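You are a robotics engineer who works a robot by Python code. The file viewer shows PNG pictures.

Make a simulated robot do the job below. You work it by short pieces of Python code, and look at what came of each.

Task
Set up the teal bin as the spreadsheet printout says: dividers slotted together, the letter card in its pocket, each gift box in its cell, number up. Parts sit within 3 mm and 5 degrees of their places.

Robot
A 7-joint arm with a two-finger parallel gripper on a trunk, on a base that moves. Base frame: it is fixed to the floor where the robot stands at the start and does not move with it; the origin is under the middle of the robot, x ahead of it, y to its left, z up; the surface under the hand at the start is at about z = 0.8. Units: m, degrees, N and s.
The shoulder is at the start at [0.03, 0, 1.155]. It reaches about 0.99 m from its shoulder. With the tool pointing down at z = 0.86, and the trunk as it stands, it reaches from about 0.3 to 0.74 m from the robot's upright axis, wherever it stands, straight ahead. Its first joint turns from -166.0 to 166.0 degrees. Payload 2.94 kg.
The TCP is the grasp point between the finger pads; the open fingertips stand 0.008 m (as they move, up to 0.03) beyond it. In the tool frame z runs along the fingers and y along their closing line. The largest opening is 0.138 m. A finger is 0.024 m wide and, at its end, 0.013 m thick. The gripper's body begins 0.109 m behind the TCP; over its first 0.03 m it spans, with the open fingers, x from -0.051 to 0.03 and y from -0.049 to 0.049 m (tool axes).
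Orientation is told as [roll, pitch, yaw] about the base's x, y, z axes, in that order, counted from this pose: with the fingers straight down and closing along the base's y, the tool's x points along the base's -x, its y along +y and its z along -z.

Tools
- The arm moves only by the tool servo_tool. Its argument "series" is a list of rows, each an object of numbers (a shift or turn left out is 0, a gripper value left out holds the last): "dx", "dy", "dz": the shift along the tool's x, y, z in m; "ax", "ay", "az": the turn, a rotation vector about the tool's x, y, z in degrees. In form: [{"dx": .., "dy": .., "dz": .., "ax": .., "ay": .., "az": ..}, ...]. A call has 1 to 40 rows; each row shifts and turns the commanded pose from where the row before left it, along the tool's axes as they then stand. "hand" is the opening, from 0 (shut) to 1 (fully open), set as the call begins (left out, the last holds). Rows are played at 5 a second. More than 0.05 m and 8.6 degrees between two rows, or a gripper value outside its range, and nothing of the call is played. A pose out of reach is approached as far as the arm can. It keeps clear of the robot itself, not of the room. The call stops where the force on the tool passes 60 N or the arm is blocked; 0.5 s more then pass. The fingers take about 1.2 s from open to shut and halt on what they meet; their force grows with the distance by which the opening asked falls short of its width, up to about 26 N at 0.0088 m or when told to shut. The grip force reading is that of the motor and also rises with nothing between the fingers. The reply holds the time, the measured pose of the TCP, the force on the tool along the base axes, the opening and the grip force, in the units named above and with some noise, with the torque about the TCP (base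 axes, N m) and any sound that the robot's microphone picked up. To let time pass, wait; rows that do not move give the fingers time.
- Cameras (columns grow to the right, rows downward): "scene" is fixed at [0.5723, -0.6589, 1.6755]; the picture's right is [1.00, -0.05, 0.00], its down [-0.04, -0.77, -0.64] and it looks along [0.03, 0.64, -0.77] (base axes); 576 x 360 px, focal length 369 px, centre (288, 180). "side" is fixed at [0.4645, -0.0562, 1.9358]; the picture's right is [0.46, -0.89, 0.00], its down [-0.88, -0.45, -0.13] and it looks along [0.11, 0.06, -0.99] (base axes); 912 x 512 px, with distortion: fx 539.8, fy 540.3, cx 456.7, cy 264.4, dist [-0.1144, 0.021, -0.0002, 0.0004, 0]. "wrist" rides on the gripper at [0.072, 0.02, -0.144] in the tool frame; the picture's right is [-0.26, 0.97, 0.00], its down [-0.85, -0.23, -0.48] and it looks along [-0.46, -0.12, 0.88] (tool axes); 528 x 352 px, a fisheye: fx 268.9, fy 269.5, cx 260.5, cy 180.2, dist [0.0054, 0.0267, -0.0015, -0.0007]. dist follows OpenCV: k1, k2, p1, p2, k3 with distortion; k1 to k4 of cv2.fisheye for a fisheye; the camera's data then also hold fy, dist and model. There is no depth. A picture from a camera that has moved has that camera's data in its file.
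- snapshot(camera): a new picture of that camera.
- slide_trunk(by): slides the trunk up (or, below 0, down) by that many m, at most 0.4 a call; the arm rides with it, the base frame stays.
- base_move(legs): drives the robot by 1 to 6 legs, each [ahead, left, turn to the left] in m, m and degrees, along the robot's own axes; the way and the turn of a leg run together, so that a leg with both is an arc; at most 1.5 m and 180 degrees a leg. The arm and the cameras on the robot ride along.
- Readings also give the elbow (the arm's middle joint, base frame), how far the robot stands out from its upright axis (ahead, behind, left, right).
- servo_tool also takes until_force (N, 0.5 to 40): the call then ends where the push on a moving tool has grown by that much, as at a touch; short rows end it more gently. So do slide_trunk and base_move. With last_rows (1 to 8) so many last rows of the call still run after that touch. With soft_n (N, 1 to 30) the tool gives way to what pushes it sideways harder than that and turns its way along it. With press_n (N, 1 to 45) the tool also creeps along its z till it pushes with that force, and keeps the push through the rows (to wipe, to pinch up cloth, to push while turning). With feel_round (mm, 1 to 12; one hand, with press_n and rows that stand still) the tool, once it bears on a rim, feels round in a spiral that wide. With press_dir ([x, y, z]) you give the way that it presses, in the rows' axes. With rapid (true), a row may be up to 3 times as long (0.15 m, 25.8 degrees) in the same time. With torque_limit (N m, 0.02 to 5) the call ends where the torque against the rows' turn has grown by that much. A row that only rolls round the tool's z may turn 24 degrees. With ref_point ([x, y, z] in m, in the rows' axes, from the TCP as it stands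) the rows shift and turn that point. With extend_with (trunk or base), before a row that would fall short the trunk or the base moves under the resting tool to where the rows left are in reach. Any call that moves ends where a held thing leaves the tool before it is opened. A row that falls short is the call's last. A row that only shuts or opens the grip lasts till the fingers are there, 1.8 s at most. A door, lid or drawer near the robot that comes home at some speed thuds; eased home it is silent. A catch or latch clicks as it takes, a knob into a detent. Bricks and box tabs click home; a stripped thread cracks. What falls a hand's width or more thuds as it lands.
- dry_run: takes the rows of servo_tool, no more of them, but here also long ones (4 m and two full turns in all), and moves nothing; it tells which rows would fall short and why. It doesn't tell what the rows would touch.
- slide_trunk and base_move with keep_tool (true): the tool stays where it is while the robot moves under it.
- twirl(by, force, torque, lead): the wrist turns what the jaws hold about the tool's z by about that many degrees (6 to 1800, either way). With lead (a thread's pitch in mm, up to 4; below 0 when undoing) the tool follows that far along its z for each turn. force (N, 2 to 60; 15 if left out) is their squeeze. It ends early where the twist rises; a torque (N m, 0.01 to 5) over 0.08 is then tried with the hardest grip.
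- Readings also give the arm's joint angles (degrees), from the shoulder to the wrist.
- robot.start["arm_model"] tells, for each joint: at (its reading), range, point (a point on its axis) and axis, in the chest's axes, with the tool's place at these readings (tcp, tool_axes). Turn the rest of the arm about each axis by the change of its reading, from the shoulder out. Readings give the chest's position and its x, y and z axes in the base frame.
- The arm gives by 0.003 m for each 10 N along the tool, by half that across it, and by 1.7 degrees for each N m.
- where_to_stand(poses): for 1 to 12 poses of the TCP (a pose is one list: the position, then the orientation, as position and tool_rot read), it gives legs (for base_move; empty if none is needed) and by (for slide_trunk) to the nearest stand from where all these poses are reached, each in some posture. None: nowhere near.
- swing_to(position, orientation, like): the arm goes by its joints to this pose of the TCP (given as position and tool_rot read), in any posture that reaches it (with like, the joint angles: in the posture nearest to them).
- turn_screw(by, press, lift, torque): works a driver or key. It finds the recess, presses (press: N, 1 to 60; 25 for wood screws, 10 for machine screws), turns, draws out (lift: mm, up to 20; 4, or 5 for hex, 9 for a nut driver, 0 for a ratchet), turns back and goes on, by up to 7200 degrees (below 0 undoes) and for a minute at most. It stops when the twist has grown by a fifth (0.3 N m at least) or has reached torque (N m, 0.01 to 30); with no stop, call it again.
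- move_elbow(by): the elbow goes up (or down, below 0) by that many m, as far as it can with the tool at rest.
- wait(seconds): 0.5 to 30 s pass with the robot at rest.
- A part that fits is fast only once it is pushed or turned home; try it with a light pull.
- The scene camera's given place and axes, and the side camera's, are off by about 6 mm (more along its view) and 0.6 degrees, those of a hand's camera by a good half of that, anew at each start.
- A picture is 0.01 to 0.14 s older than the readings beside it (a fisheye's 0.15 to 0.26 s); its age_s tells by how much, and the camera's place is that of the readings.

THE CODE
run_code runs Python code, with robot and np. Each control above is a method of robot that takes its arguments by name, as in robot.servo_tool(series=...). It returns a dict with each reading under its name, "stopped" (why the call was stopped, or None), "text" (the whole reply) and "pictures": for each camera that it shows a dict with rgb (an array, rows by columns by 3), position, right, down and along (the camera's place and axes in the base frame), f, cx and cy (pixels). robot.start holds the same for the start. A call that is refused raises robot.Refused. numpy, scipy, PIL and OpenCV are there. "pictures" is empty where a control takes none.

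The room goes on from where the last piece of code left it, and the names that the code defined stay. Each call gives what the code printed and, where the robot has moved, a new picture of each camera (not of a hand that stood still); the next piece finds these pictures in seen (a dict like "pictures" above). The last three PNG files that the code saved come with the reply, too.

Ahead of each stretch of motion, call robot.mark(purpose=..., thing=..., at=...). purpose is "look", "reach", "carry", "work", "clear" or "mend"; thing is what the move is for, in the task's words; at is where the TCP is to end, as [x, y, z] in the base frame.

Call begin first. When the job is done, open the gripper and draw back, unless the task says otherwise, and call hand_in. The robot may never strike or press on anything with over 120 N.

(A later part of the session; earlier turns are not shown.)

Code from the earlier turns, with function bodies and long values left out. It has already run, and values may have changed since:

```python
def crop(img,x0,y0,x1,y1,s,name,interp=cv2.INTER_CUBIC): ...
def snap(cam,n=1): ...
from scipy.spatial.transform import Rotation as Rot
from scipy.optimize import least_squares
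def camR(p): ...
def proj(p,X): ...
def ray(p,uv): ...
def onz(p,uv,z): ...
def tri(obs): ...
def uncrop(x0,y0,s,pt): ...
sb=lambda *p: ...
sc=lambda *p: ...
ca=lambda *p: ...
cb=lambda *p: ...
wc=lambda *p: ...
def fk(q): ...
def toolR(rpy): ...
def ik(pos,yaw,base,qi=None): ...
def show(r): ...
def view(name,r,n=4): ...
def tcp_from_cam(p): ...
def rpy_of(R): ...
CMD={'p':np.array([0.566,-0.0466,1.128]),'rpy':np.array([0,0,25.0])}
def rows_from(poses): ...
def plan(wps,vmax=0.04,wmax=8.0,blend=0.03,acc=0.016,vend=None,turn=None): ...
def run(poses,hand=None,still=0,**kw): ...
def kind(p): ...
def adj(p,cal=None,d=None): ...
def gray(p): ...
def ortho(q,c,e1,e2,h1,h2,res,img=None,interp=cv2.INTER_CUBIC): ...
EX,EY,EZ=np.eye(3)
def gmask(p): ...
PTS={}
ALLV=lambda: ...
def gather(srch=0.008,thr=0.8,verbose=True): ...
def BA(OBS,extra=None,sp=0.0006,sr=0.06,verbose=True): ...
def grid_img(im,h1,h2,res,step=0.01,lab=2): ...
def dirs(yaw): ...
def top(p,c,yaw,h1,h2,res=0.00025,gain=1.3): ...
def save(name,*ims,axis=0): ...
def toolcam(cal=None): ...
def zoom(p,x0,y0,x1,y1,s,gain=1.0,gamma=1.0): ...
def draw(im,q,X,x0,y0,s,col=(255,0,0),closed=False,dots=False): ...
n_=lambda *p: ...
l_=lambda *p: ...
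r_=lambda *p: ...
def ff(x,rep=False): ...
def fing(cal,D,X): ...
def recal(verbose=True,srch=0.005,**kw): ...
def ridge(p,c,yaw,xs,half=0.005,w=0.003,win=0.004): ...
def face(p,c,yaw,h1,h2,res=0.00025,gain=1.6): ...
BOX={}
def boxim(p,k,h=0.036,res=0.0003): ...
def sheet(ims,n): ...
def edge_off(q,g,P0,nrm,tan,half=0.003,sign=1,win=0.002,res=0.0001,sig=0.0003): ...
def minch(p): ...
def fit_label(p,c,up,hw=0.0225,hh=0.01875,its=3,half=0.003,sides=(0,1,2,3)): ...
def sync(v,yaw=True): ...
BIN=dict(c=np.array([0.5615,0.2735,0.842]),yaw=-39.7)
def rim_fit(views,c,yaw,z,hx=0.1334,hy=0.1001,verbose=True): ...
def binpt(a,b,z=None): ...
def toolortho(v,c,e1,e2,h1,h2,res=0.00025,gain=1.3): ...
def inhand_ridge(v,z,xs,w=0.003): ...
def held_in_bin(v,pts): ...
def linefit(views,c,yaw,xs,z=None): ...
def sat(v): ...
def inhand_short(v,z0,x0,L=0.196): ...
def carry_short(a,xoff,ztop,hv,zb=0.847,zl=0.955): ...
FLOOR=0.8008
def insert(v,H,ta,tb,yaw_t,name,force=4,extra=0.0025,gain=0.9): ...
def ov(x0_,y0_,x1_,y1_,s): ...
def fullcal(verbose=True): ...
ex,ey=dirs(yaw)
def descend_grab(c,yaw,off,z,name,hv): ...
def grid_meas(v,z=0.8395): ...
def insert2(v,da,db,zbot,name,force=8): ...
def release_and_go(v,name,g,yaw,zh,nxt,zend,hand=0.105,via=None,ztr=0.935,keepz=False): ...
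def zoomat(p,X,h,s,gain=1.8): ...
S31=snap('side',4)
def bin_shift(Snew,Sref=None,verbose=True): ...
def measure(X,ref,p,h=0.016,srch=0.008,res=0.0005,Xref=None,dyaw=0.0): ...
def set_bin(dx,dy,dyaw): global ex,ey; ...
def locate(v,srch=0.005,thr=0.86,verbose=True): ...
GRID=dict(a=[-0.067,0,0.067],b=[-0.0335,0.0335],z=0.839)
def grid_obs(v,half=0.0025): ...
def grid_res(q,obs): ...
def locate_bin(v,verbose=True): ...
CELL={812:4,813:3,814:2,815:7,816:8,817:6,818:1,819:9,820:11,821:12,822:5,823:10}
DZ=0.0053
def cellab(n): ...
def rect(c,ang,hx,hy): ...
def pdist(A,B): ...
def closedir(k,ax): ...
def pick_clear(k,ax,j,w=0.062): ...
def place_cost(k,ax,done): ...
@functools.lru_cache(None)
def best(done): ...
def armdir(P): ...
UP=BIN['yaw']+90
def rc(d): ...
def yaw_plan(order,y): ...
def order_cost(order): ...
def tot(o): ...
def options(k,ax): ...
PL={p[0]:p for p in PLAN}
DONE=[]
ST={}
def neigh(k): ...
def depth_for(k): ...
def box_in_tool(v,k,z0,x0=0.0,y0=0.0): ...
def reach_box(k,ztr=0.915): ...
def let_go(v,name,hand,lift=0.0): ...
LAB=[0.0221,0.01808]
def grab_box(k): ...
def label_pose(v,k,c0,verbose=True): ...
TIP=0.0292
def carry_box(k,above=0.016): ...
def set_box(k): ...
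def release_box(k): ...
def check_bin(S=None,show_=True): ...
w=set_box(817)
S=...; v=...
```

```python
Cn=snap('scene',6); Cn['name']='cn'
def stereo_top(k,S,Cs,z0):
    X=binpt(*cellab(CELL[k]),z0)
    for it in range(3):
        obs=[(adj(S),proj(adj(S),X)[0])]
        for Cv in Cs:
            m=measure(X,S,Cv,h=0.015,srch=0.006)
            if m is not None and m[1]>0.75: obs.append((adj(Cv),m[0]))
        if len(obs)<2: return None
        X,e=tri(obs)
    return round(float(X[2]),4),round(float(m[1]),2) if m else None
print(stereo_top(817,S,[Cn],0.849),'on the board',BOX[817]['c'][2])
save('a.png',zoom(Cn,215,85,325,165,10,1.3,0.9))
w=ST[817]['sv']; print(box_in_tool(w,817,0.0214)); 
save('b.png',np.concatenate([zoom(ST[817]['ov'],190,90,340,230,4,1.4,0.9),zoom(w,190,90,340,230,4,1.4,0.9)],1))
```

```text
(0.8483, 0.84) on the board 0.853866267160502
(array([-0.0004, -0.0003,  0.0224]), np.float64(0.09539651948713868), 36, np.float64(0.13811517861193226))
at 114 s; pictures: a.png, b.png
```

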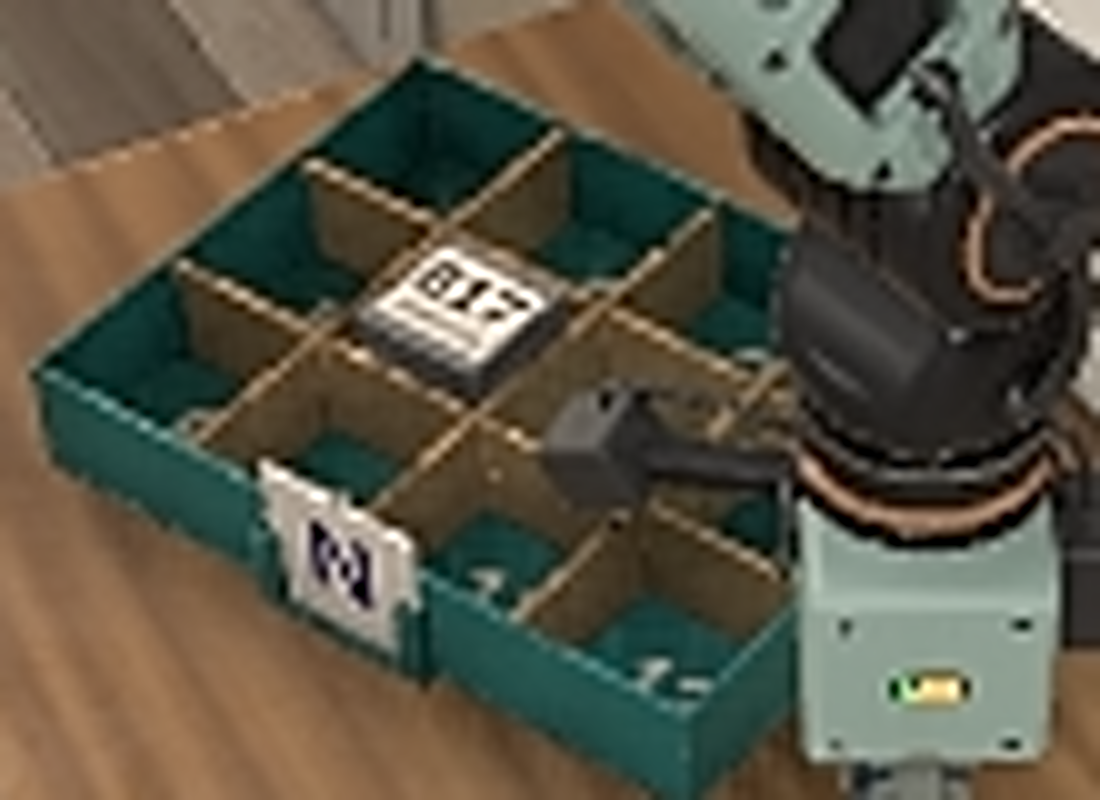

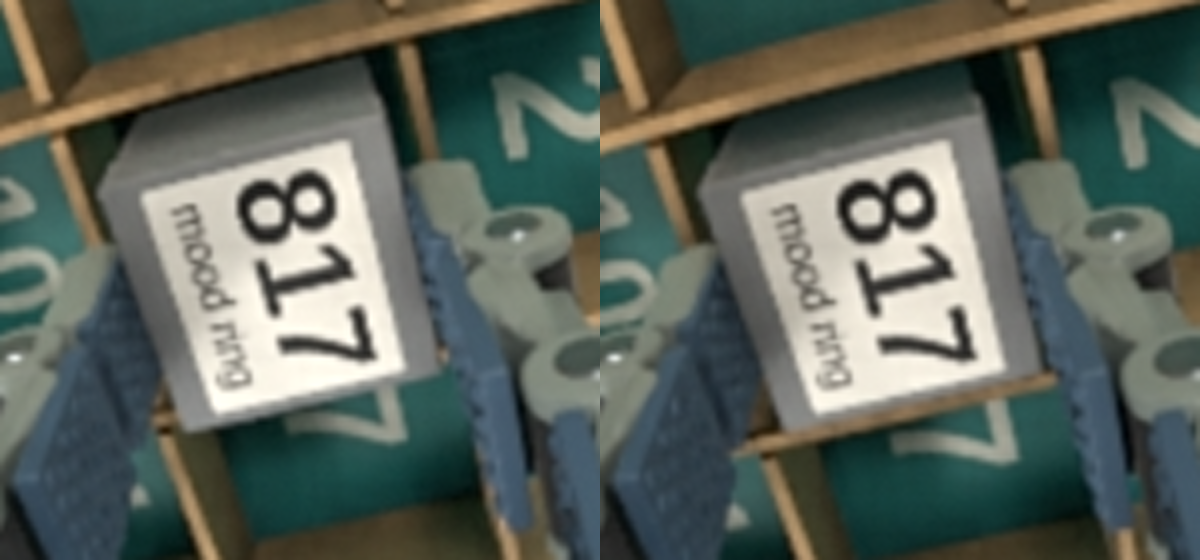

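```python
def carry_box(k,above=0.016):
    s=ST[k]; b=BOX[k]; sync(s['hv'],False); PTS.pop('b%d'%k,None)
    p0=CMD['p'].copy(); y0=CMD['rpy'][2]; yp=PL[k][3]+(BIN['yaw']+90-UP)
    zt_=0.6*s['t'][2]+0.4*s['c'][2] if k!=820 else s['t'][2]
    q=toolcam(); cx=q['position'][0]+(s['c'][0]-q['position'][0])*(zt_-q['position'][2])/(s['c'][2]-q['position'][2])
    s['h']=np.array([cx,-0.0002,zt_]); s['H']=b['c'][2]-(FLOOR+DZ)
    ctr=binpt(*cellab(CELL[k]),FLOOR+s['H']); end=ctr-toolR([0,0,yp])@s['h']; s['end']=end
    robot.mark(purpose='carry',thing='gift box %d'%k,at=end.tolist())
    zt=p0[2]+0.085
    poses=plan([[p0[0],p0[1],zt+0.005,y0],[end[0],end[1],zt-0.003,yp],[end[0],end[1],end[2]+above,yp]],vmax=0.044,wmax=8.4,blend=[0.025,0.025],acc=0.010,vend=0.002)
    r=run(poses,still=2)
    v=view('%d over cell'%k,r,3); locate_bin(v)
    c,a,n,e=box_in_tool(v,k,s['h'][2],s['h'][0],0); print('in hand now',np.round(c*1000,1),round(a,1),round(e,2),'model',np.round(s['h']*1000,1))
    hb=held_in_bin(v,[s['h'],s['h']+[0,0,s['H']]]); err=hb[1,:2]-np.array(cellab(CELL[k]))*1000; print('off cell centre',err,'bottom z',hb[1,2])
    s.update(ov=v,err=err,zb=hb[1,2]/1000,c2=c,r=r)
    s['ok']=r['stopped'] is None and np.linalg.norm(c-s['hc'])<0.0015 and abs(err).max()<4 and 0.047<r['gripper_width']<0.051 and abs(adj(v)['tcp'][2]-CMD['p'][2])<0.004
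    return v
def set_box(k):
    s=ST[k]; v=s['ov']; sync(v,False); p=CMD['p'].copy(); a=CMD['rpy'].copy(); zo,nb=neigh(k)
    t=p-0.75*(s['err'][0]*ex+s['err'][1]*ey)/1000
    d_floor=s['zb']-FLOOR-0.0001; d_tip=p[2]-TIP-(zo+0.0008); dz=min(d_floor,d_tip); print('down',round(d_floor*1000,1),round(d_tip*1000,1))
    zs=np.array([0.1,0.32,0.6,0.83,0.95,1.0,1.0])*dz
    r=run([(t-[0,0,z],a) for z in zs],until_force=7)
    w=view('%d set'%k,r,3); locate_bin(w); hb=held_in_bin(w,[s['h'],s['h']+[0,0,s['H']]]); off=hb[1,:2]-np.array(cellab(CELL[k]))*1000; print('set: off centre',off,'bottom z',hb[1,2])
    s.update(sv=w,nb=nb,zb2=hb[1,2]/1000,stop=r['stopped'],off=off); return w
def release_box(k):
    s=ST[k]; old=CMD['p'].copy(); tr=adj(s['sv'])['tcp']
    CMD['p']=tr.copy() if s['stop'] else np.r_[0.5*(old[:2]+tr[:2]),old[2]]
    p=CMD['p'].copy(); a=CMD['rpy'].copy(); lift=0.014 if s['nb'] else 0
    robot.mark(purpose='clear',thing='gift box %d'%k,at=[float(p[0]),float(p[1]),float(p[2]+lift)])
    if lift: r=run([(p,a)]+[(p+[0,0,z*lift],a) for z in(0.3,0.7,1.0)],hand=0.392)
    else: r=run([],hand=0.42,still=1)
    DONE.append(k)
_show=show
def show(r): print({k:r.get(k) for k in ['stopped','clock','position','tool_rot','ft_force','gripper_width','grip_force','joint angles']},[l for l in r['text'].split('\n') if any(w in l for w in('sound','heard','thud','click','short','mean force','left the'))])
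def do_box(k,nxt=None):
    s=ST[k]
    if not(abs(s['c'][1])<0.004 and abs(s['c'][0])<0.004 and 0.016<s['t'][2]<0.0243): print('NOT GRIPPING: off'); return
    grab_box(k)
    if not(0.047<s['hv']['r']['gripper_width']<0.051): print('grip odd'); return
    v=carry_box(k)
    if not s['ok']: print('CHECK over cell'); save('a.png',zoom(v,0,0,528,352,2.5,1.1,0.9)); return
    w=set_box(k)
    save('c.png',zoom(w,100,40,430,300,3,1.2,0.9))
    if s['zb2']>FLOOR+0.004 or abs(s['off']).max()>1.8: print('CHECK set'); return
    release_box(k)
    if nxt:
        v=reach_box(nxt); check_bin(); save('a.png',zoom(v,100,40,430,300,3,1.1,0.9))
do_box(814,820)
```

```text
{'stopped': None, 'clock': 114.5, 'position': [0.654, 0.0012, 0.8756], 'tool_rot': [0.3, 0.2, -2.3], 'ft_force': [-0.2, -0.4, 1.3], 'gripper_width': 0.0492, 'grip_force': 12.3, 'joint angles': [4.9, 37.8, 9.7, 109.2, -10.1, 33.9, 38.5]} ['mean force: [0.08, -0.02, 0.76]']
1 rows; cmd [ 0.6523 -0.0003  0.8764] [ 0.      0.     -2.0869] camtcp None None
held 814 ['b812', 'b815', 'b820', 'b821', 'b822'] rms 0.05 d [-1.89  0.37  0.42] [-0.021  0.046  0.019] tcp [0.6534 0.0003 0.8751] [ 0.3   0.09 -2.2 ]
held: label [ 0.8 -0.2 19.7] -0.1 36 0.13
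sync: true [0.6534 0.0003 0.8751] [ 0.3   0.09 -2.2 ] minus cmd [ 1.1  0.6 -1.3]
{'stopped': None, 'clock': 118.4, 'position': [0.579, 0.3437, 0.8881], 'tool_rot': [0.4, -0.1, 50.3], 'ft_force': [-0.2, -0.3, -0.5], 'gripper_width': 0.0492, 'grip_force': 13.1, 'joint angles': [-24.2, 63.1, 21.2, 57.2, -20.8, 62.8, 18.7]} ['mean force: [0.17, -0.51, -0.3]']
19 rows; cmd [0.5778 0.3438 0.885 ] [ 0.      0.     50.4275] camtcp None None
814 over cell n 73 d [-0.48 -1.03 -1.04] [-0.   -0.01  0.03] tcp [0.5789 0.3424 0.8869] [ 0.4  -0.2  50.26] {'a0': -0.29, 'a1': 0.09, 'a2': 0.03, 'b0': -0.09, 'b1': 0.1, 'ra+1': 0.0, 'ra-1': 0.05, 'rb+1': -0.07, 'rb-1': 0.35}
in hand now [ 0.7 -0.3 20. ] -0.0 0.13 model [ 1.2 -0.2 18.2]
off cell centre [ 1.22 -0.18] bottom z 818.63
sync: true [0.5789 0.3424 0.8869] [ 0.4  -0.2  50.26] minus cmd [ 1.  -1.4  1.8]
down 17.7 17.9
{'stopped': "stopped in row 7: the force on the tool changed by as much as was asked; the commanded pose now lies on the row's line, as far along as the tool got", 'clock': 120.3, 'position': [0.577, 0.344, 0.8741], 'tool_rot': [0.3, -0.1, 50.1], 'ft_force': [-0.3, 0.0, 0.6], 'gripper_width': 0.0492, 'grip_force': 12.8, 'joint angles': [-23.8, 64.4, 22.5, 57.2, -22.7, 62.0, 19.8]} []
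7 rows; cmd [0.5783 0.3431 0.8691] [ 0.      0.     50.4275] camtcp None None
814 set n 72 d [-1.66 -1.09 -0.54] [-0.04 -0.02 -0.  ] tcp [0.5765 0.3436 0.8727] [ 0.32 -0.24 50.23] {'a0': -0.09, 'a1': 0.25, 'a2': 0.12, 'b0': -0.07, 'b1': 0.05, 'ra+1': -0.48, 'ra-1': -0.05, 'rb+1': 0.03, 'rb-1': 0.46}
set: off centre [-1.3  -0.72] bottom z 804.43
{'stopped': None, 'clock': 120.8, 'position': [0.5767, 0.3442, 0.8738], 'tool_rot': [0.3, -0.1, 50.1], 'ft_force': [-0.7, -0.5, 1.5], 'gripper_width': 0.0573, 'grip_force': 0.2, 'joint angles': [-23.9, 64.4, 22.5, 57.2, -22.7, 62.0, 19.8]} ['mean force: [-0.32, 0.28, 1.75]']
1 rows; cmd [0.5765 0.3436 0.8727] [ 0.      0.     50.4275] camtcp None None
{'stopped': None, 'clock': 124.7, 'position': [0.5945, -0.1416, 0.8719], 'tool_rot': [0.2, -0.4, 105.0], 'ft_force': [0.4, -0.3, -0.3], 'gripper_width': 0.0645, 'grip_force': 0.0, 'joint angles': [39.7, 31.9, 30.6, 130.0, -36.2, 26.5, -59.9]} ['mean force: [0.04, 0.06, 0.03]']
19 rows; cmd [ 0.5957 -0.1442  0.8746] [  0.       0.     105.2974] camtcp None None
at 820 ['b812', 'b813', 'b818', 'b820', 'b821'] rms 0.07 d [ 0.81 -0.58 -0.81] [-0.023  0.076 -0.029] tcp [ 0.5953 -0.1426  0.8716] [  0.2   -0.46 105.07]
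box in tool: model [ 1.8 -0.1 19.7] label [ 1.6 -0.1 21.6] -0.4 36 0.04 planned z 22.7
placed (da,db,turn,fit) {817: (0.9, -0.8, -0.5, 0.08), 814: (-1.0, -0.4, -1.4, 0.1)}
grid {'a0': 0.5, 'a1': 1.1, 'a2': 0.9, 'b0': 0.2, 'b1': 0.1, 'ra+1': 0.3, 'rb+1': 0.1, 'rb-1': -0.4}
at 125 s; pictures: scene, wrist, side, c.png, b.png, a.png
```

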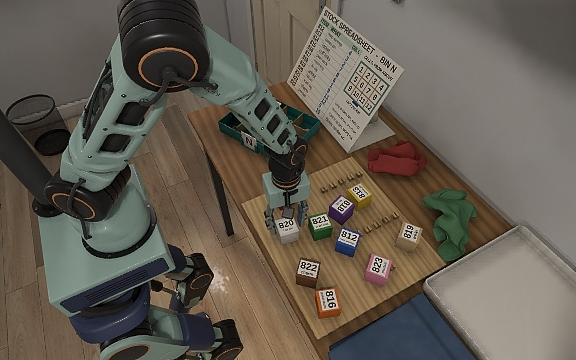

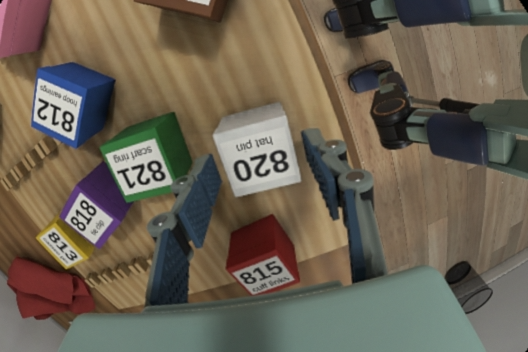

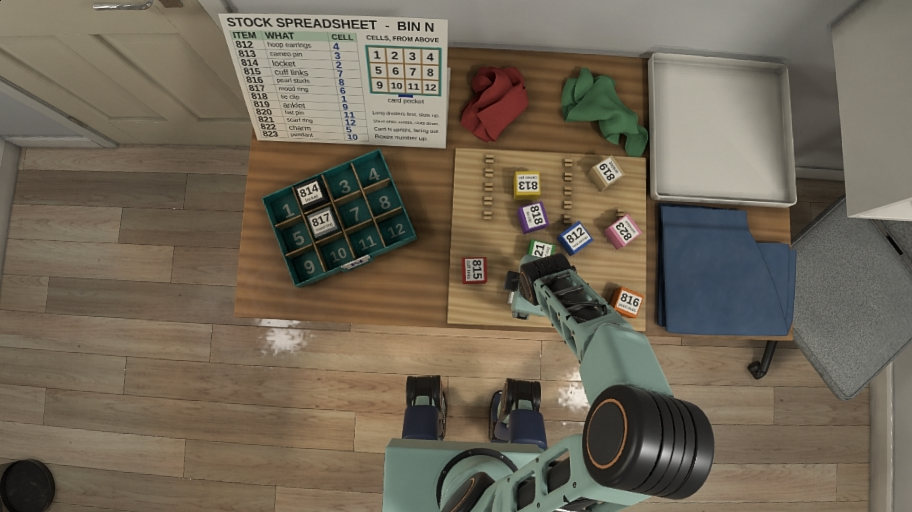

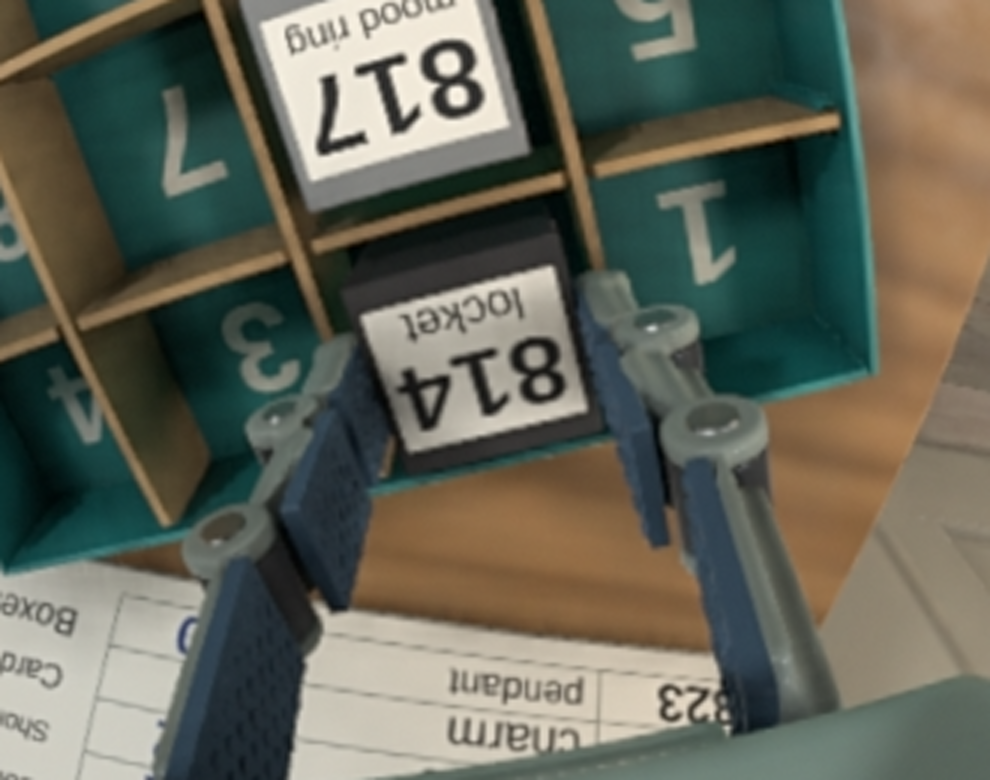

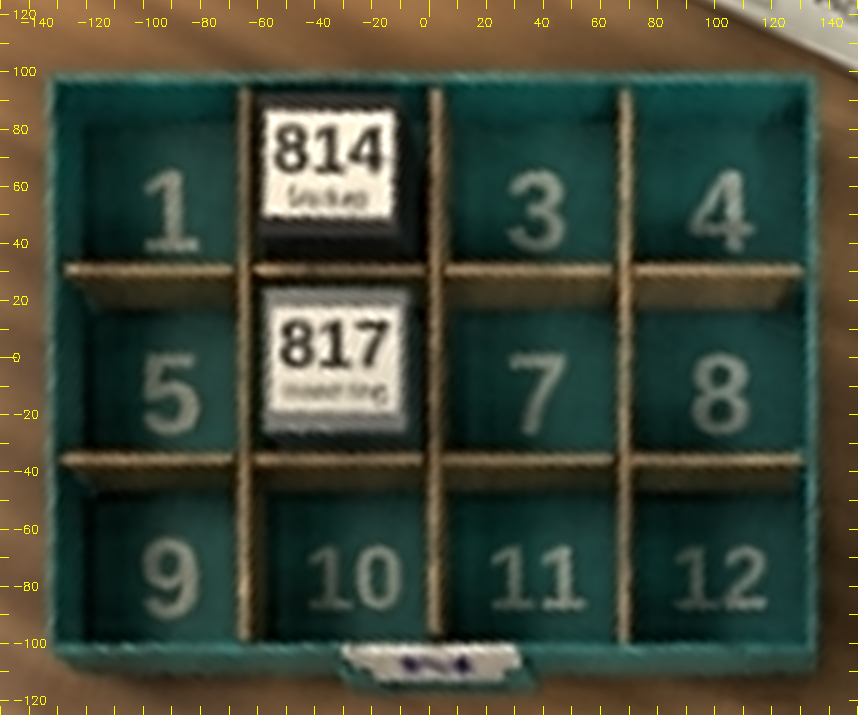

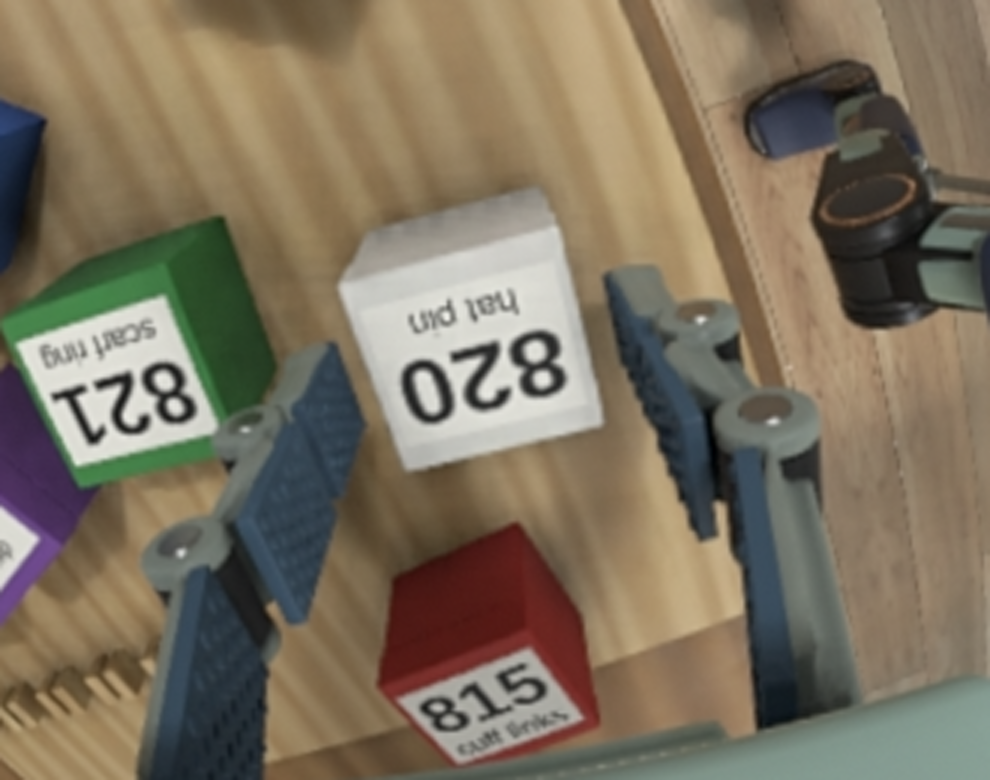

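```python
TIP=0.0338
def grip_z(k):
    zo,nb=neigh(k); return float(min(zo+TIP+0.0015-(BOX[k]['c'][2]-DZ),0.0245))
def look_box(k,r):
    b=BOX[k]; v=view('at %d'%k,r,3); locate(v); q=adj(v); t=q['R'].T@(b['c']-q['tcp'])
    c,a,n,e=box_in_tool(v,k,t[2],t[0],t[1]); print('box in tool: model',np.round(t*1000,1),'label',np.round(c*1000,1),round(a,1),n,round(e,2),'planned z',round(grip_z(k)*1000,1))
    ST.setdefault(k,{}).update(v=v,t=t,c=c,a=a); return v
def reach_box(k,ztr=0.918):
    b=BOX[k]; y=PL[k][2]; z=b['c'][2]+grip_z(k); p0=CMD['p']; y0=CMD['rpy'][2]
    robot.mark(purpose='reach',thing='gift box %d'%k,at=[float(b['c'][0]),float(b['c'][1]),float(z)])
    zt=max(ztr,z+0.038)
    poses=plan([[p0[0],p0[1],zt,y0],[b['c'][0],b['c'][1],zt+0.005,y],[b['c'][0],b['c'][1],z,y]],vmax=0.046,wmax=8.4,blend=[0.02,0.025],acc=0.011,vend=0.002)
    return look_box(k,run(poses,hand=0.47,still=2))
def trim_box(k):
    s=ST[k]; sync(s['v'],False); b=BOX[k]; t=np.r_[b['c'][:2],b['c'][2]+grip_z(k)]; p=CMD['p'].copy()
    robot.mark(purpose='reach',thing='gift box %d'%k,at=t.tolist())
    return look_box(k,run([(p+(t-p)*f,CMD['rpy'].copy()) for f in(0.6,1.0)],still=2))
def refresh_grid(S):
    """take a slide of the divider grid (seen by the side camera against its first picture) into the model"""
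    def med(S):
        obs=grid_obs(S); e=grid_res(adj(S),obs); return {k:np.median([x for x,o in zip(e,obs) if o[0]==k]) for k in {o[0] for o in obs}}
    GRID['a']=[-0.067,0,0.067]; GRID['b']=[-0.0335,0.0335]; m0=med(S31); m1=med(S)
    da=np.mean([m1[k]-m0[k] for k in('a0','a1','a2') if k in m1]); db=np.mean([m1[k]-m0[k] for k in('b0','b1') if k in m1])
    GRID['a']=[a+da for a in GRID['a']]; GRID['b']=[b+db for b in GRID['b']]; print('grid slide',round(da*1000,2),round(db*1000,2))
S=snap('side',5); S['name']='chk'; refresh_grid(S); bin_shift(S)
def do_box(k,nxt=None):
    s=ST[k]
    if not(abs(s['c'][1])<0.004 and abs(s['c'][0])<0.004 and grip_z(k)-0.0025<s['t'][2]<0.0263): print('NOT GRIPPING: off'); return
    grab_box(k)
    if not(0.047<s['hv']['r']['gripper_width']<0.051): print('grip odd'); return
    v=carry_box(k)
    if not s['ok']: print('CHECK over cell'); save('a.png',zoom(v,0,0,528,352,2.5,1.1,0.9)); return
    w=set_box(k)
    save('c.png',zoom(w,100,40,430,300,3,1.2,0.9))
    if s['zb2']>FLOOR+0.008 or abs(s['off']).max()>1.8: print('CHECK set'); return
    release_box(k)
    if nxt:
        v=reach_box(nxt); check_bin(); save('a.png',zoom(v,100,40,430,300,3,1.1,0.9))
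# box centres aim at the cell centres, half way between the bin's nominal cells and the slid grid
_cellab=cellab
def cellab(n): a,b=_cellab(n); return (a+0.5*GRID['a'][1],b)
trim_box(820)
do_box(820,818)
```

```text
grid slide 1.48 -0.03
rim shift [-0.88 -1.06] -0.09 digits 5 (array([-0.82, -1.12]), np.float64(-0.06), np.float64(0.12))
sync: true [ 0.5953 -0.1426  0.8716] [  0.2   -0.46 105.07] minus cmd [-0.5  1.6 -3. ]
{'stopped': None, 'clock': 125.6, 'position': [0.5949, -0.1421, 0.8774], 'tool_rot': [0.2, -0.3, 105.1], 'ft_force': [0.1, 0.4, -0.4], 'gripper_width': 0.0645, 'grip_force': 0.0, 'joint angles': [40.7, 31.2, 31.4, 130.1, -35.4, 27.2, -60.8]} ['mean force: [0.04, -0.27, -0.1]']
4 rows; cmd [ 0.5957 -0.1442  0.8764] [  0.       0.     105.2974] camtcp None None
at 820 ['b812', 'b813', 'b815', 'b818', 'b820', 'b821'] rms 0.06 d [ 0.06 -1.64  0.14] [-0.034  0.013 -0.028] tcp [ 0.5953 -0.1442  0.8766] [  0.2   -0.42 105.  ]
box in tool: model [ 0.3 -0.5 24.7] label [-0.  -0.6 26.8] -0.5 36 0.06 planned z 24.5
{'stopped': None, 'clock': 126.4, 'position': [0.5949, -0.1421, 0.8776], 'tool_rot': [0.2, -0.3, 105.1], 'ft_force': [-0.7, -0.2, 0.9], 'gripper_width': 0.0494, 'grip_force': 13.4, 'joint angles': [40.7, 31.2, 31.4, 130.1, -35.4, 27.1, -60.8]} ['mean force: [0.21, 0.24, 0.34]']
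1 rows; cmd [ 0.5957 -0.1442  0.8764] [  0.       0.     105.2974] camtcp None None
held 820 ['b812', 'b813', 'b815', 'b818', 'b820', 'b821'] rms 0.08 d [ 0.28 -1.62  0.01] [-0.015  0.021 -0.001] tcp [ 0.5955 -0.1443  0.8767] [  0.18  -0.46 105.03]
held: label [-0.2 -0.2 27. ] -0.4 36 0.09
sync: true [ 0.5955 -0.1443  0.8767] [  0.18  -0.46 105.03] minus cmd [-0.2 -0.   0.3]
{'stopped': None, 'clock': 130.3, 'position': [0.5458, 0.1962, 0.8901], 'tool_rot': [0.2, -0.2, 50.4], 'ft_force': [0.1, -0.5, -0.9], 'gripper_width': 0.0494, 'grip_force': 12.8, 'joint angles': [-9.6, 43.6, 26.2, 98.8, -25.9, 43.5, 23.2]} ['mean force: [0.23, 0.43, 0.01]']
19 rows; cmd [0.5444 0.1971 0.8873] [ 0.      0.     50.4275] camtcp None None
820 over cell n 66 d [ 1.3  -1.25 -1.45] [-0.01 -0.02  0.06] tcp [0.5455 0.1956 0.8883] [ 0.3  -0.26 50.39] {'a0': -0.13, 'a1': 0.35, 'a2': 0.02, 'b0': 0.27, 'b1': -0.14, 'ra+1': -0.04, 'ra-1': 1.58, 'rb-1': -0.03}
in hand now [ 0.1 -0.2 26.5] -0.1 0.15 model [ 0.9 -0.2 24.7]
off cell centre [ 1.4397 -0.13  ] bottom z 817.72
sync: true [0.5455 0.1956 0.8883] [ 0.3  -0.26 50.39] minus cmd [ 1.1 -1.5  0.9]
down 16.8 14.7
{'stopped': None, 'clock': 132.0, 'position': [0.5458, 0.1992, 0.875], 'tool_rot': [0.3, -0.2, 50.4], 'ft_force': [-0.5, -0.8, -0.6], 'gripper_width': 0.0494, 'grip_force': 13.0, 'joint angles': [-10.3, 45.5, 25.3, 98.3, -26.6, 42.0, 23.7]} []
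7 rows; cmd [0.5448 0.1964 0.8736] [ 0.      0.     50.4275] camtcp None None
820 set n 68 d [-0.11 -1.9  -2.38] [-0.02 -0.01  0.04] tcp [0.5459 0.1975 0.8729] [ 0.33 -0.28 50.46] {'a0': -0.08, 'a1': 0.33, 'a2': 0.07, 'b0': 0.33, 'b1': -0.07, 'ra+1': -0.14, 'ra-1': 1.69, 'rb-1': -0.09}
set: off centre [0.4597 1.54  ] bottom z 802.32
{'stopped': None, 'clock': 132.5, 'position': [0.5451, 0.1979, 0.8752], 'tool_rot': [0.2, -0.2, 50.2], 'ft_force': [-0.7, -0.6, -0.7], 'gripper_width': 0.0578, 'grip_force': 0.0, 'joint angles': [-10.4, 45.5, 25.2, 98.4, -26.6, 42.0, 23.8]} ['mean force: [0.05, 0.01, -0.3]']
1 rows; cmd [0.5453 0.1969 0.8736] [ 0.      0.     50.4275] camtcp None None
{'stopped': None, 'clock': 136.0, 'position': [0.7431, -0.0896, 0.8794], 'tool_rot': [0.3, -0.1, 43.5], 'ft_force': [0.0, -0.4, 0.5], 'gripper_width': 0.0648, 'grip_force': 0.1, 'joint angles': [27.9, 44.8, 23.6, 97.9, -24.2, 42.6, -11.0]} ['mean force: [0.56, 0.05, -0.36]']
17 rows; cmd [ 0.7464 -0.0915  0.8808] [ 0.     0.    43.572] camtcp None None
at 818 ['b812', 'b813', 'b818', 'b819', 'b821', 'b823'] rms 0.07 d [ 0.17 -0.2   0.23] [ 0.019  0.002 -0.028] tcp [ 0.7426 -0.0911  0.8796] [ 0.38 -0.07 43.63]
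box in tool: model [-2.5 -3.  23.3] label [-2.2 -2.8 22.6] 0.0 36 0.04 planned z 24.5
placed (da,db,turn,fit) {817: (0.2, -0.8, -0.5, 0.1), 814: (-1.8, -0.4, -1.4, 0.09), 820: (0.2, 0.6, -0.1, 0.11)}
grid {'a0': -0.8, 'a1': -0.5, 'a2': -1.0, 'b0': 0.2, 'b1': 0.2, 'ra+1': 0.4, 'rb+1': 0.4, 'rb-1': -0.4}
at 136 s; pictures: scene, wrist, side, c.png, b.png, a.png
```

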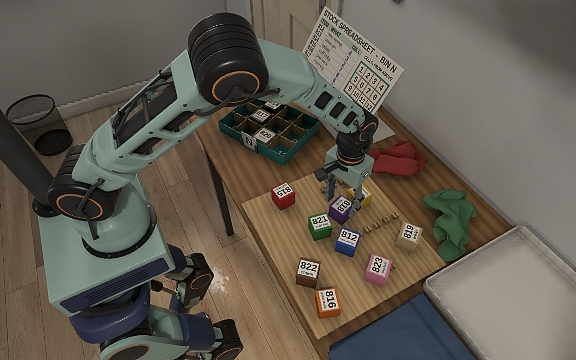

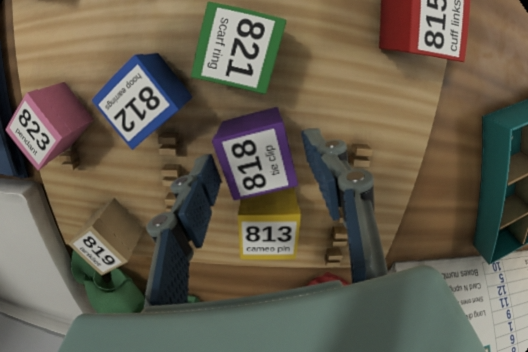

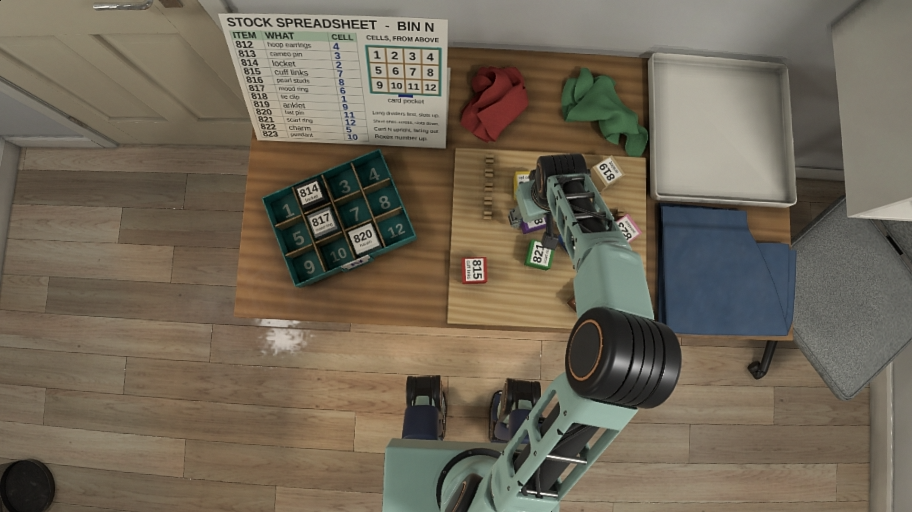

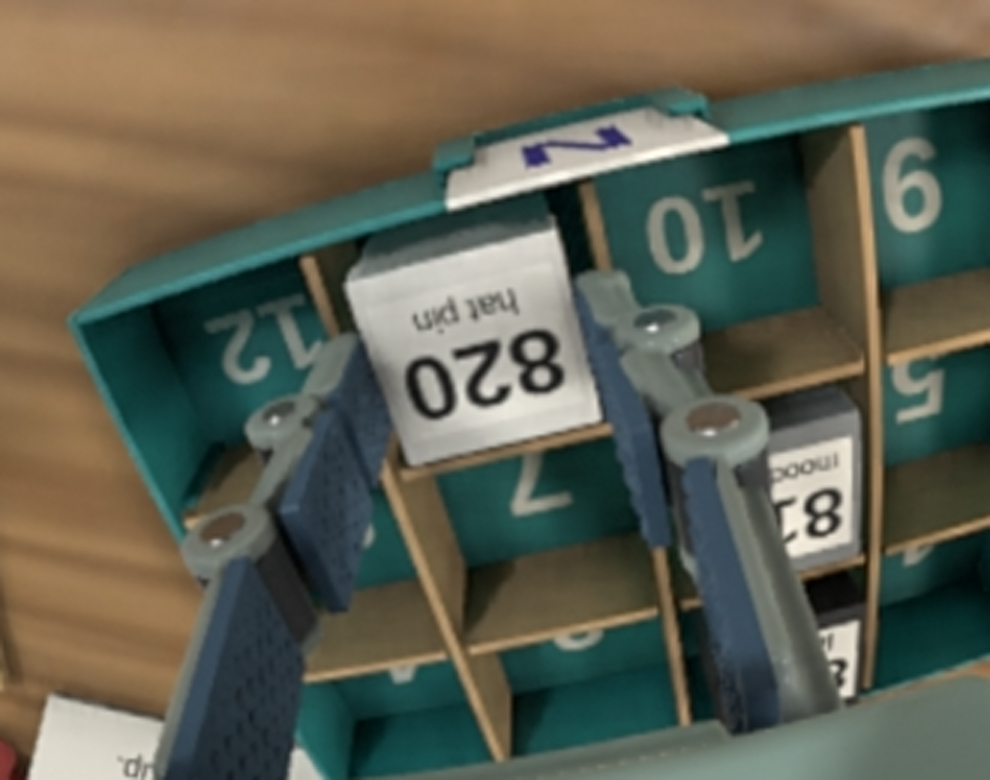

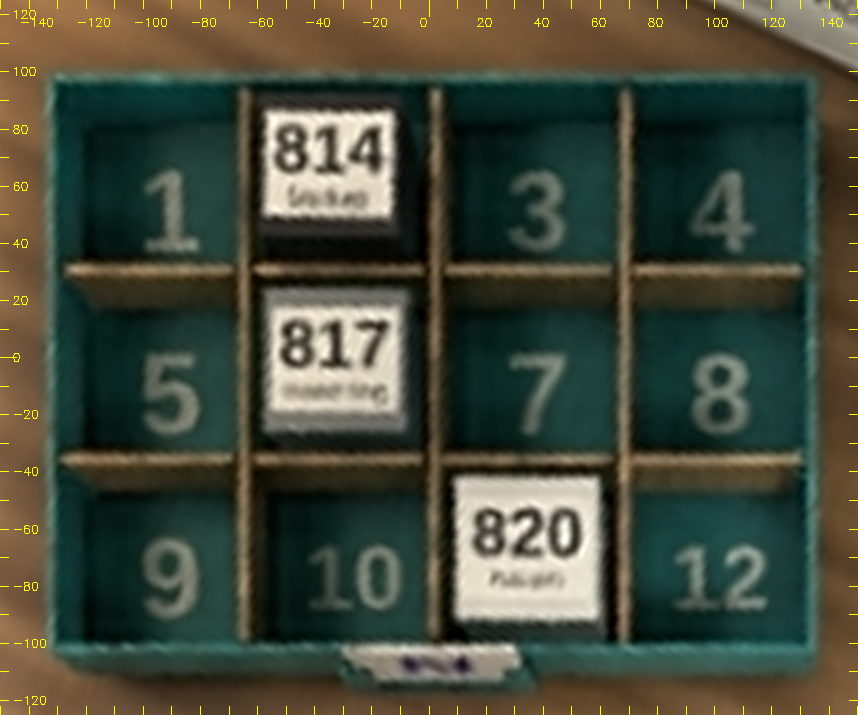

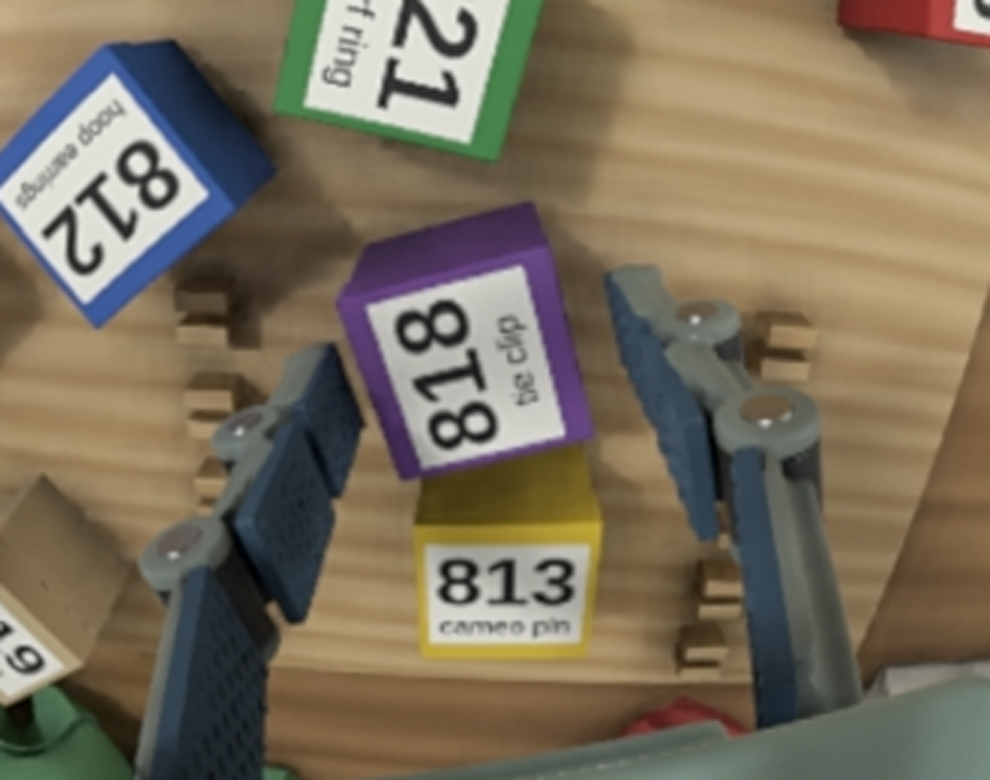

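```python
import inspect
do_box(818,823)
```

```text
{'stopped': None, 'clock': 136.8, 'position': [0.7431, -0.0898, 0.8794], 'tool_rot': [0.4, 0.0, 43.3], 'ft_force': [0.9, 0.0, 0.4], 'gripper_width': 0.0494, 'grip_force': 12.6, 'joint angles': [27.9, 44.7, 23.5, 97.9, -24.1, 42.6, -10.7]} ['mean force: [-0.11, -0.27, 0.13]']
1 rows; cmd [ 0.7464 -0.0915  0.8808] [ 0.     0.    43.572] camtcp None None
held 818 ['b812', 'b813', 'b818', 'b819', 'b821', 'b823'] rms 0.98 d [-0.29  0.11 -1.26] [ 0.057  0.024 -0.076] tcp [ 0.7428 -0.0915  0.8793] [ 0.31 -0.11 43.27]
held: label [-2.7 -0.2 23.3] -0.1 36 0.09
sync: true [ 0.7428 -0.0915  0.8793] [ 0.31 -0.11 43.27] minus cmd [-3.6 -0.1 -1.5]
{'stopped': None, 'clock': 141.5, 'position': [0.5302, 0.3852, 0.8932], 'tool_rot': [-0.2, -0.7, 140.2], 'ft_force': [0.6, 0.0, 0.5], 'gripper_width': 0.0494, 'grip_force': 13.0, 'joint angles': [-22.2, 69.4, 42.9, 52.0, -41.9, 70.6, -58.7]} ['mean force: [0.25, -0.12, -0.23]']
23 rows; cmd [0.5278 0.3833 0.89  ] [  0.       0.     140.4275] camtcp None None
818 over cell n 47 d [ 0.88 -1.1   0.56] [-0.02  0.03  0.  ] tcp [0.5327 0.383  0.8927] [ -0.11  -0.66 140.18] {'a0': -0.99, 'a1': 0.09, 'b0': -0.17, 'b1': -0.05, 'ra-1': 0.19, 'rb+1': 0.84, 'rb-1': 0.37}
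in hand now [-3.2 -0.3 30.6] 0.0 0.03 model [-2.4 -0.2 23. ]
off cell centre [3.0697 3.01  ] bottom z 819.61
CHECK over cell
at 142 s; pictures: scene, wrist, side, a.png
```

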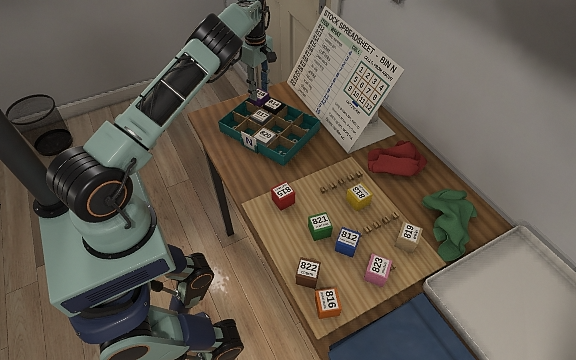

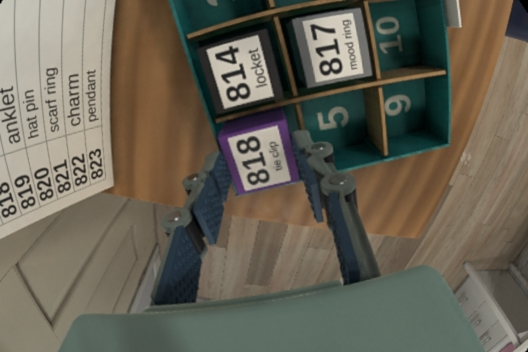

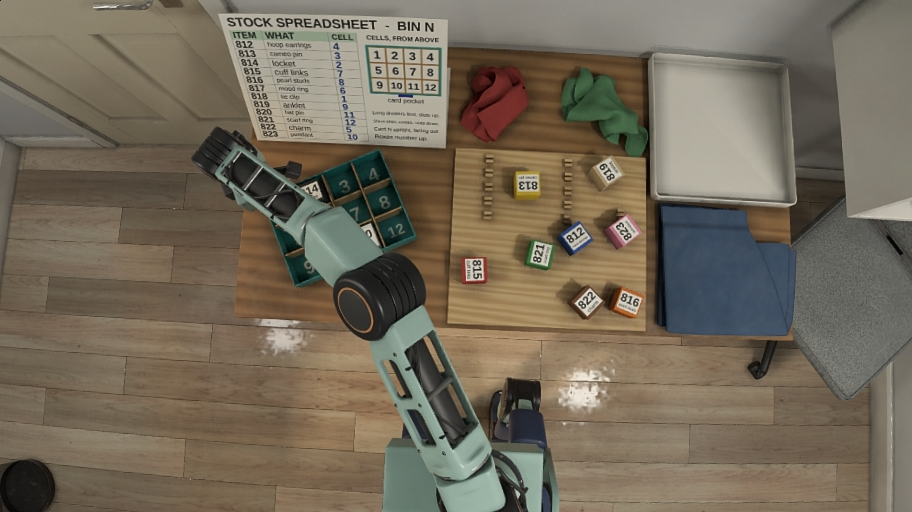

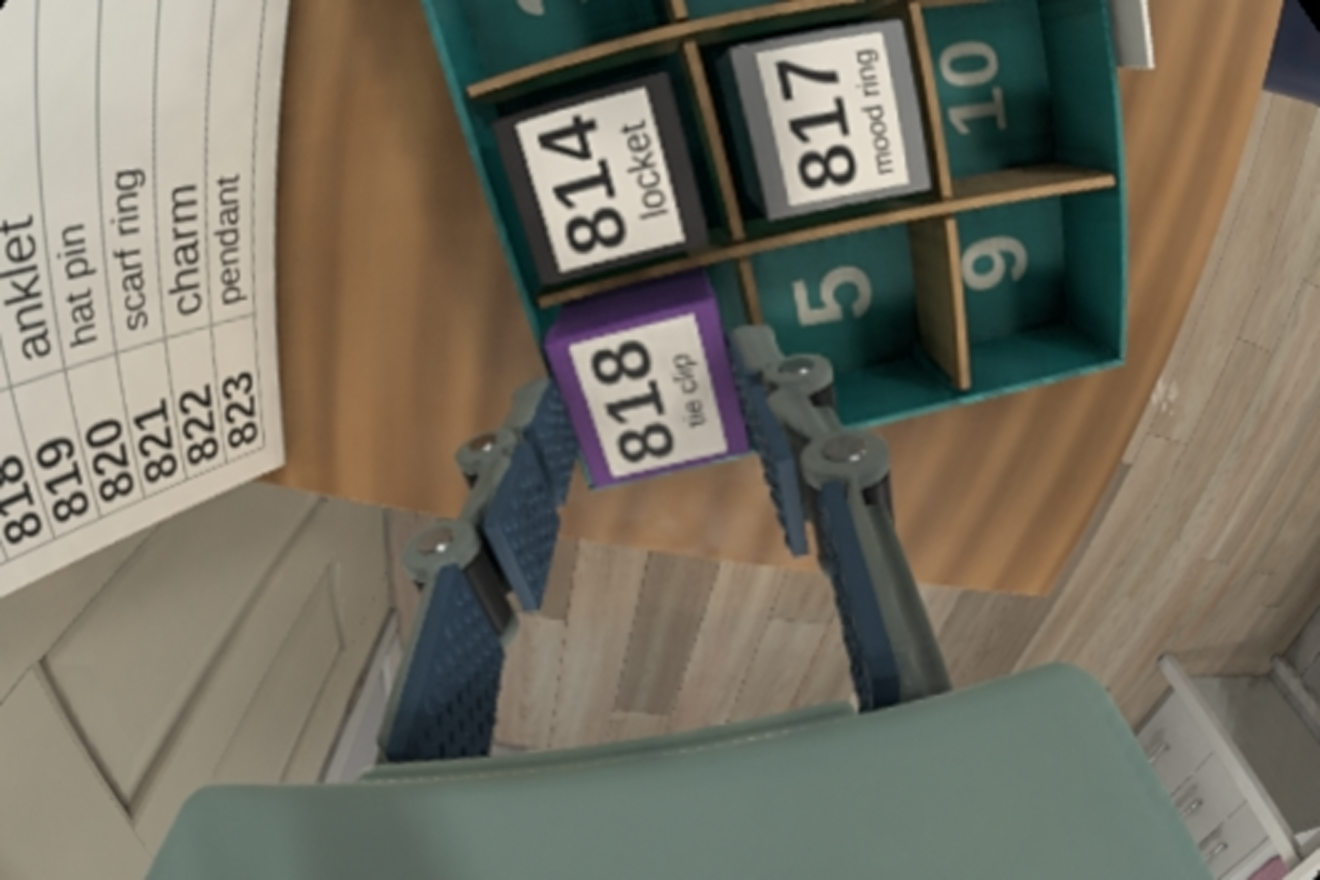

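```python
s=ST[818]
save('a.png',zoom(s['hv'],170,70,370,250,5,1.1,0.9)); save('b.png',zoom(s['ov'],170,70,370,250,5,1.1,0.9))
print(s['t'],s['c'],s['hc'],s['c2'],s['h'],s['H'])
for k in (817,814,820): print(k, ST[k].get('hc'), ST[k].get('c2'), ST[k].get('h'))
```

```text
[-0.0025 -0.003   0.0233] [-0.0022 -0.0028  0.0226] [-0.0027 -0.0002  0.0233] [-0.0032 -0.0003  0.0306] [-0.0024 -0.0002  0.023 ] 0.0501566290621579
817 [-0.0004 -0.0003  0.0225] [-0.0004 -0.0003  0.0225] [-0.0005 -0.0002  0.0214]
814 [ 0.0008 -0.0002  0.0197] [ 0.0007 -0.0003  0.02  ] [ 0.0012 -0.0002  0.0182]
820 [-0.0002 -0.0002  0.027 ] [ 0.0001 -0.0002  0.0265] [ 0.0009 -0.0002  0.0247]
at 142 s; pictures: a.png, b.png
```

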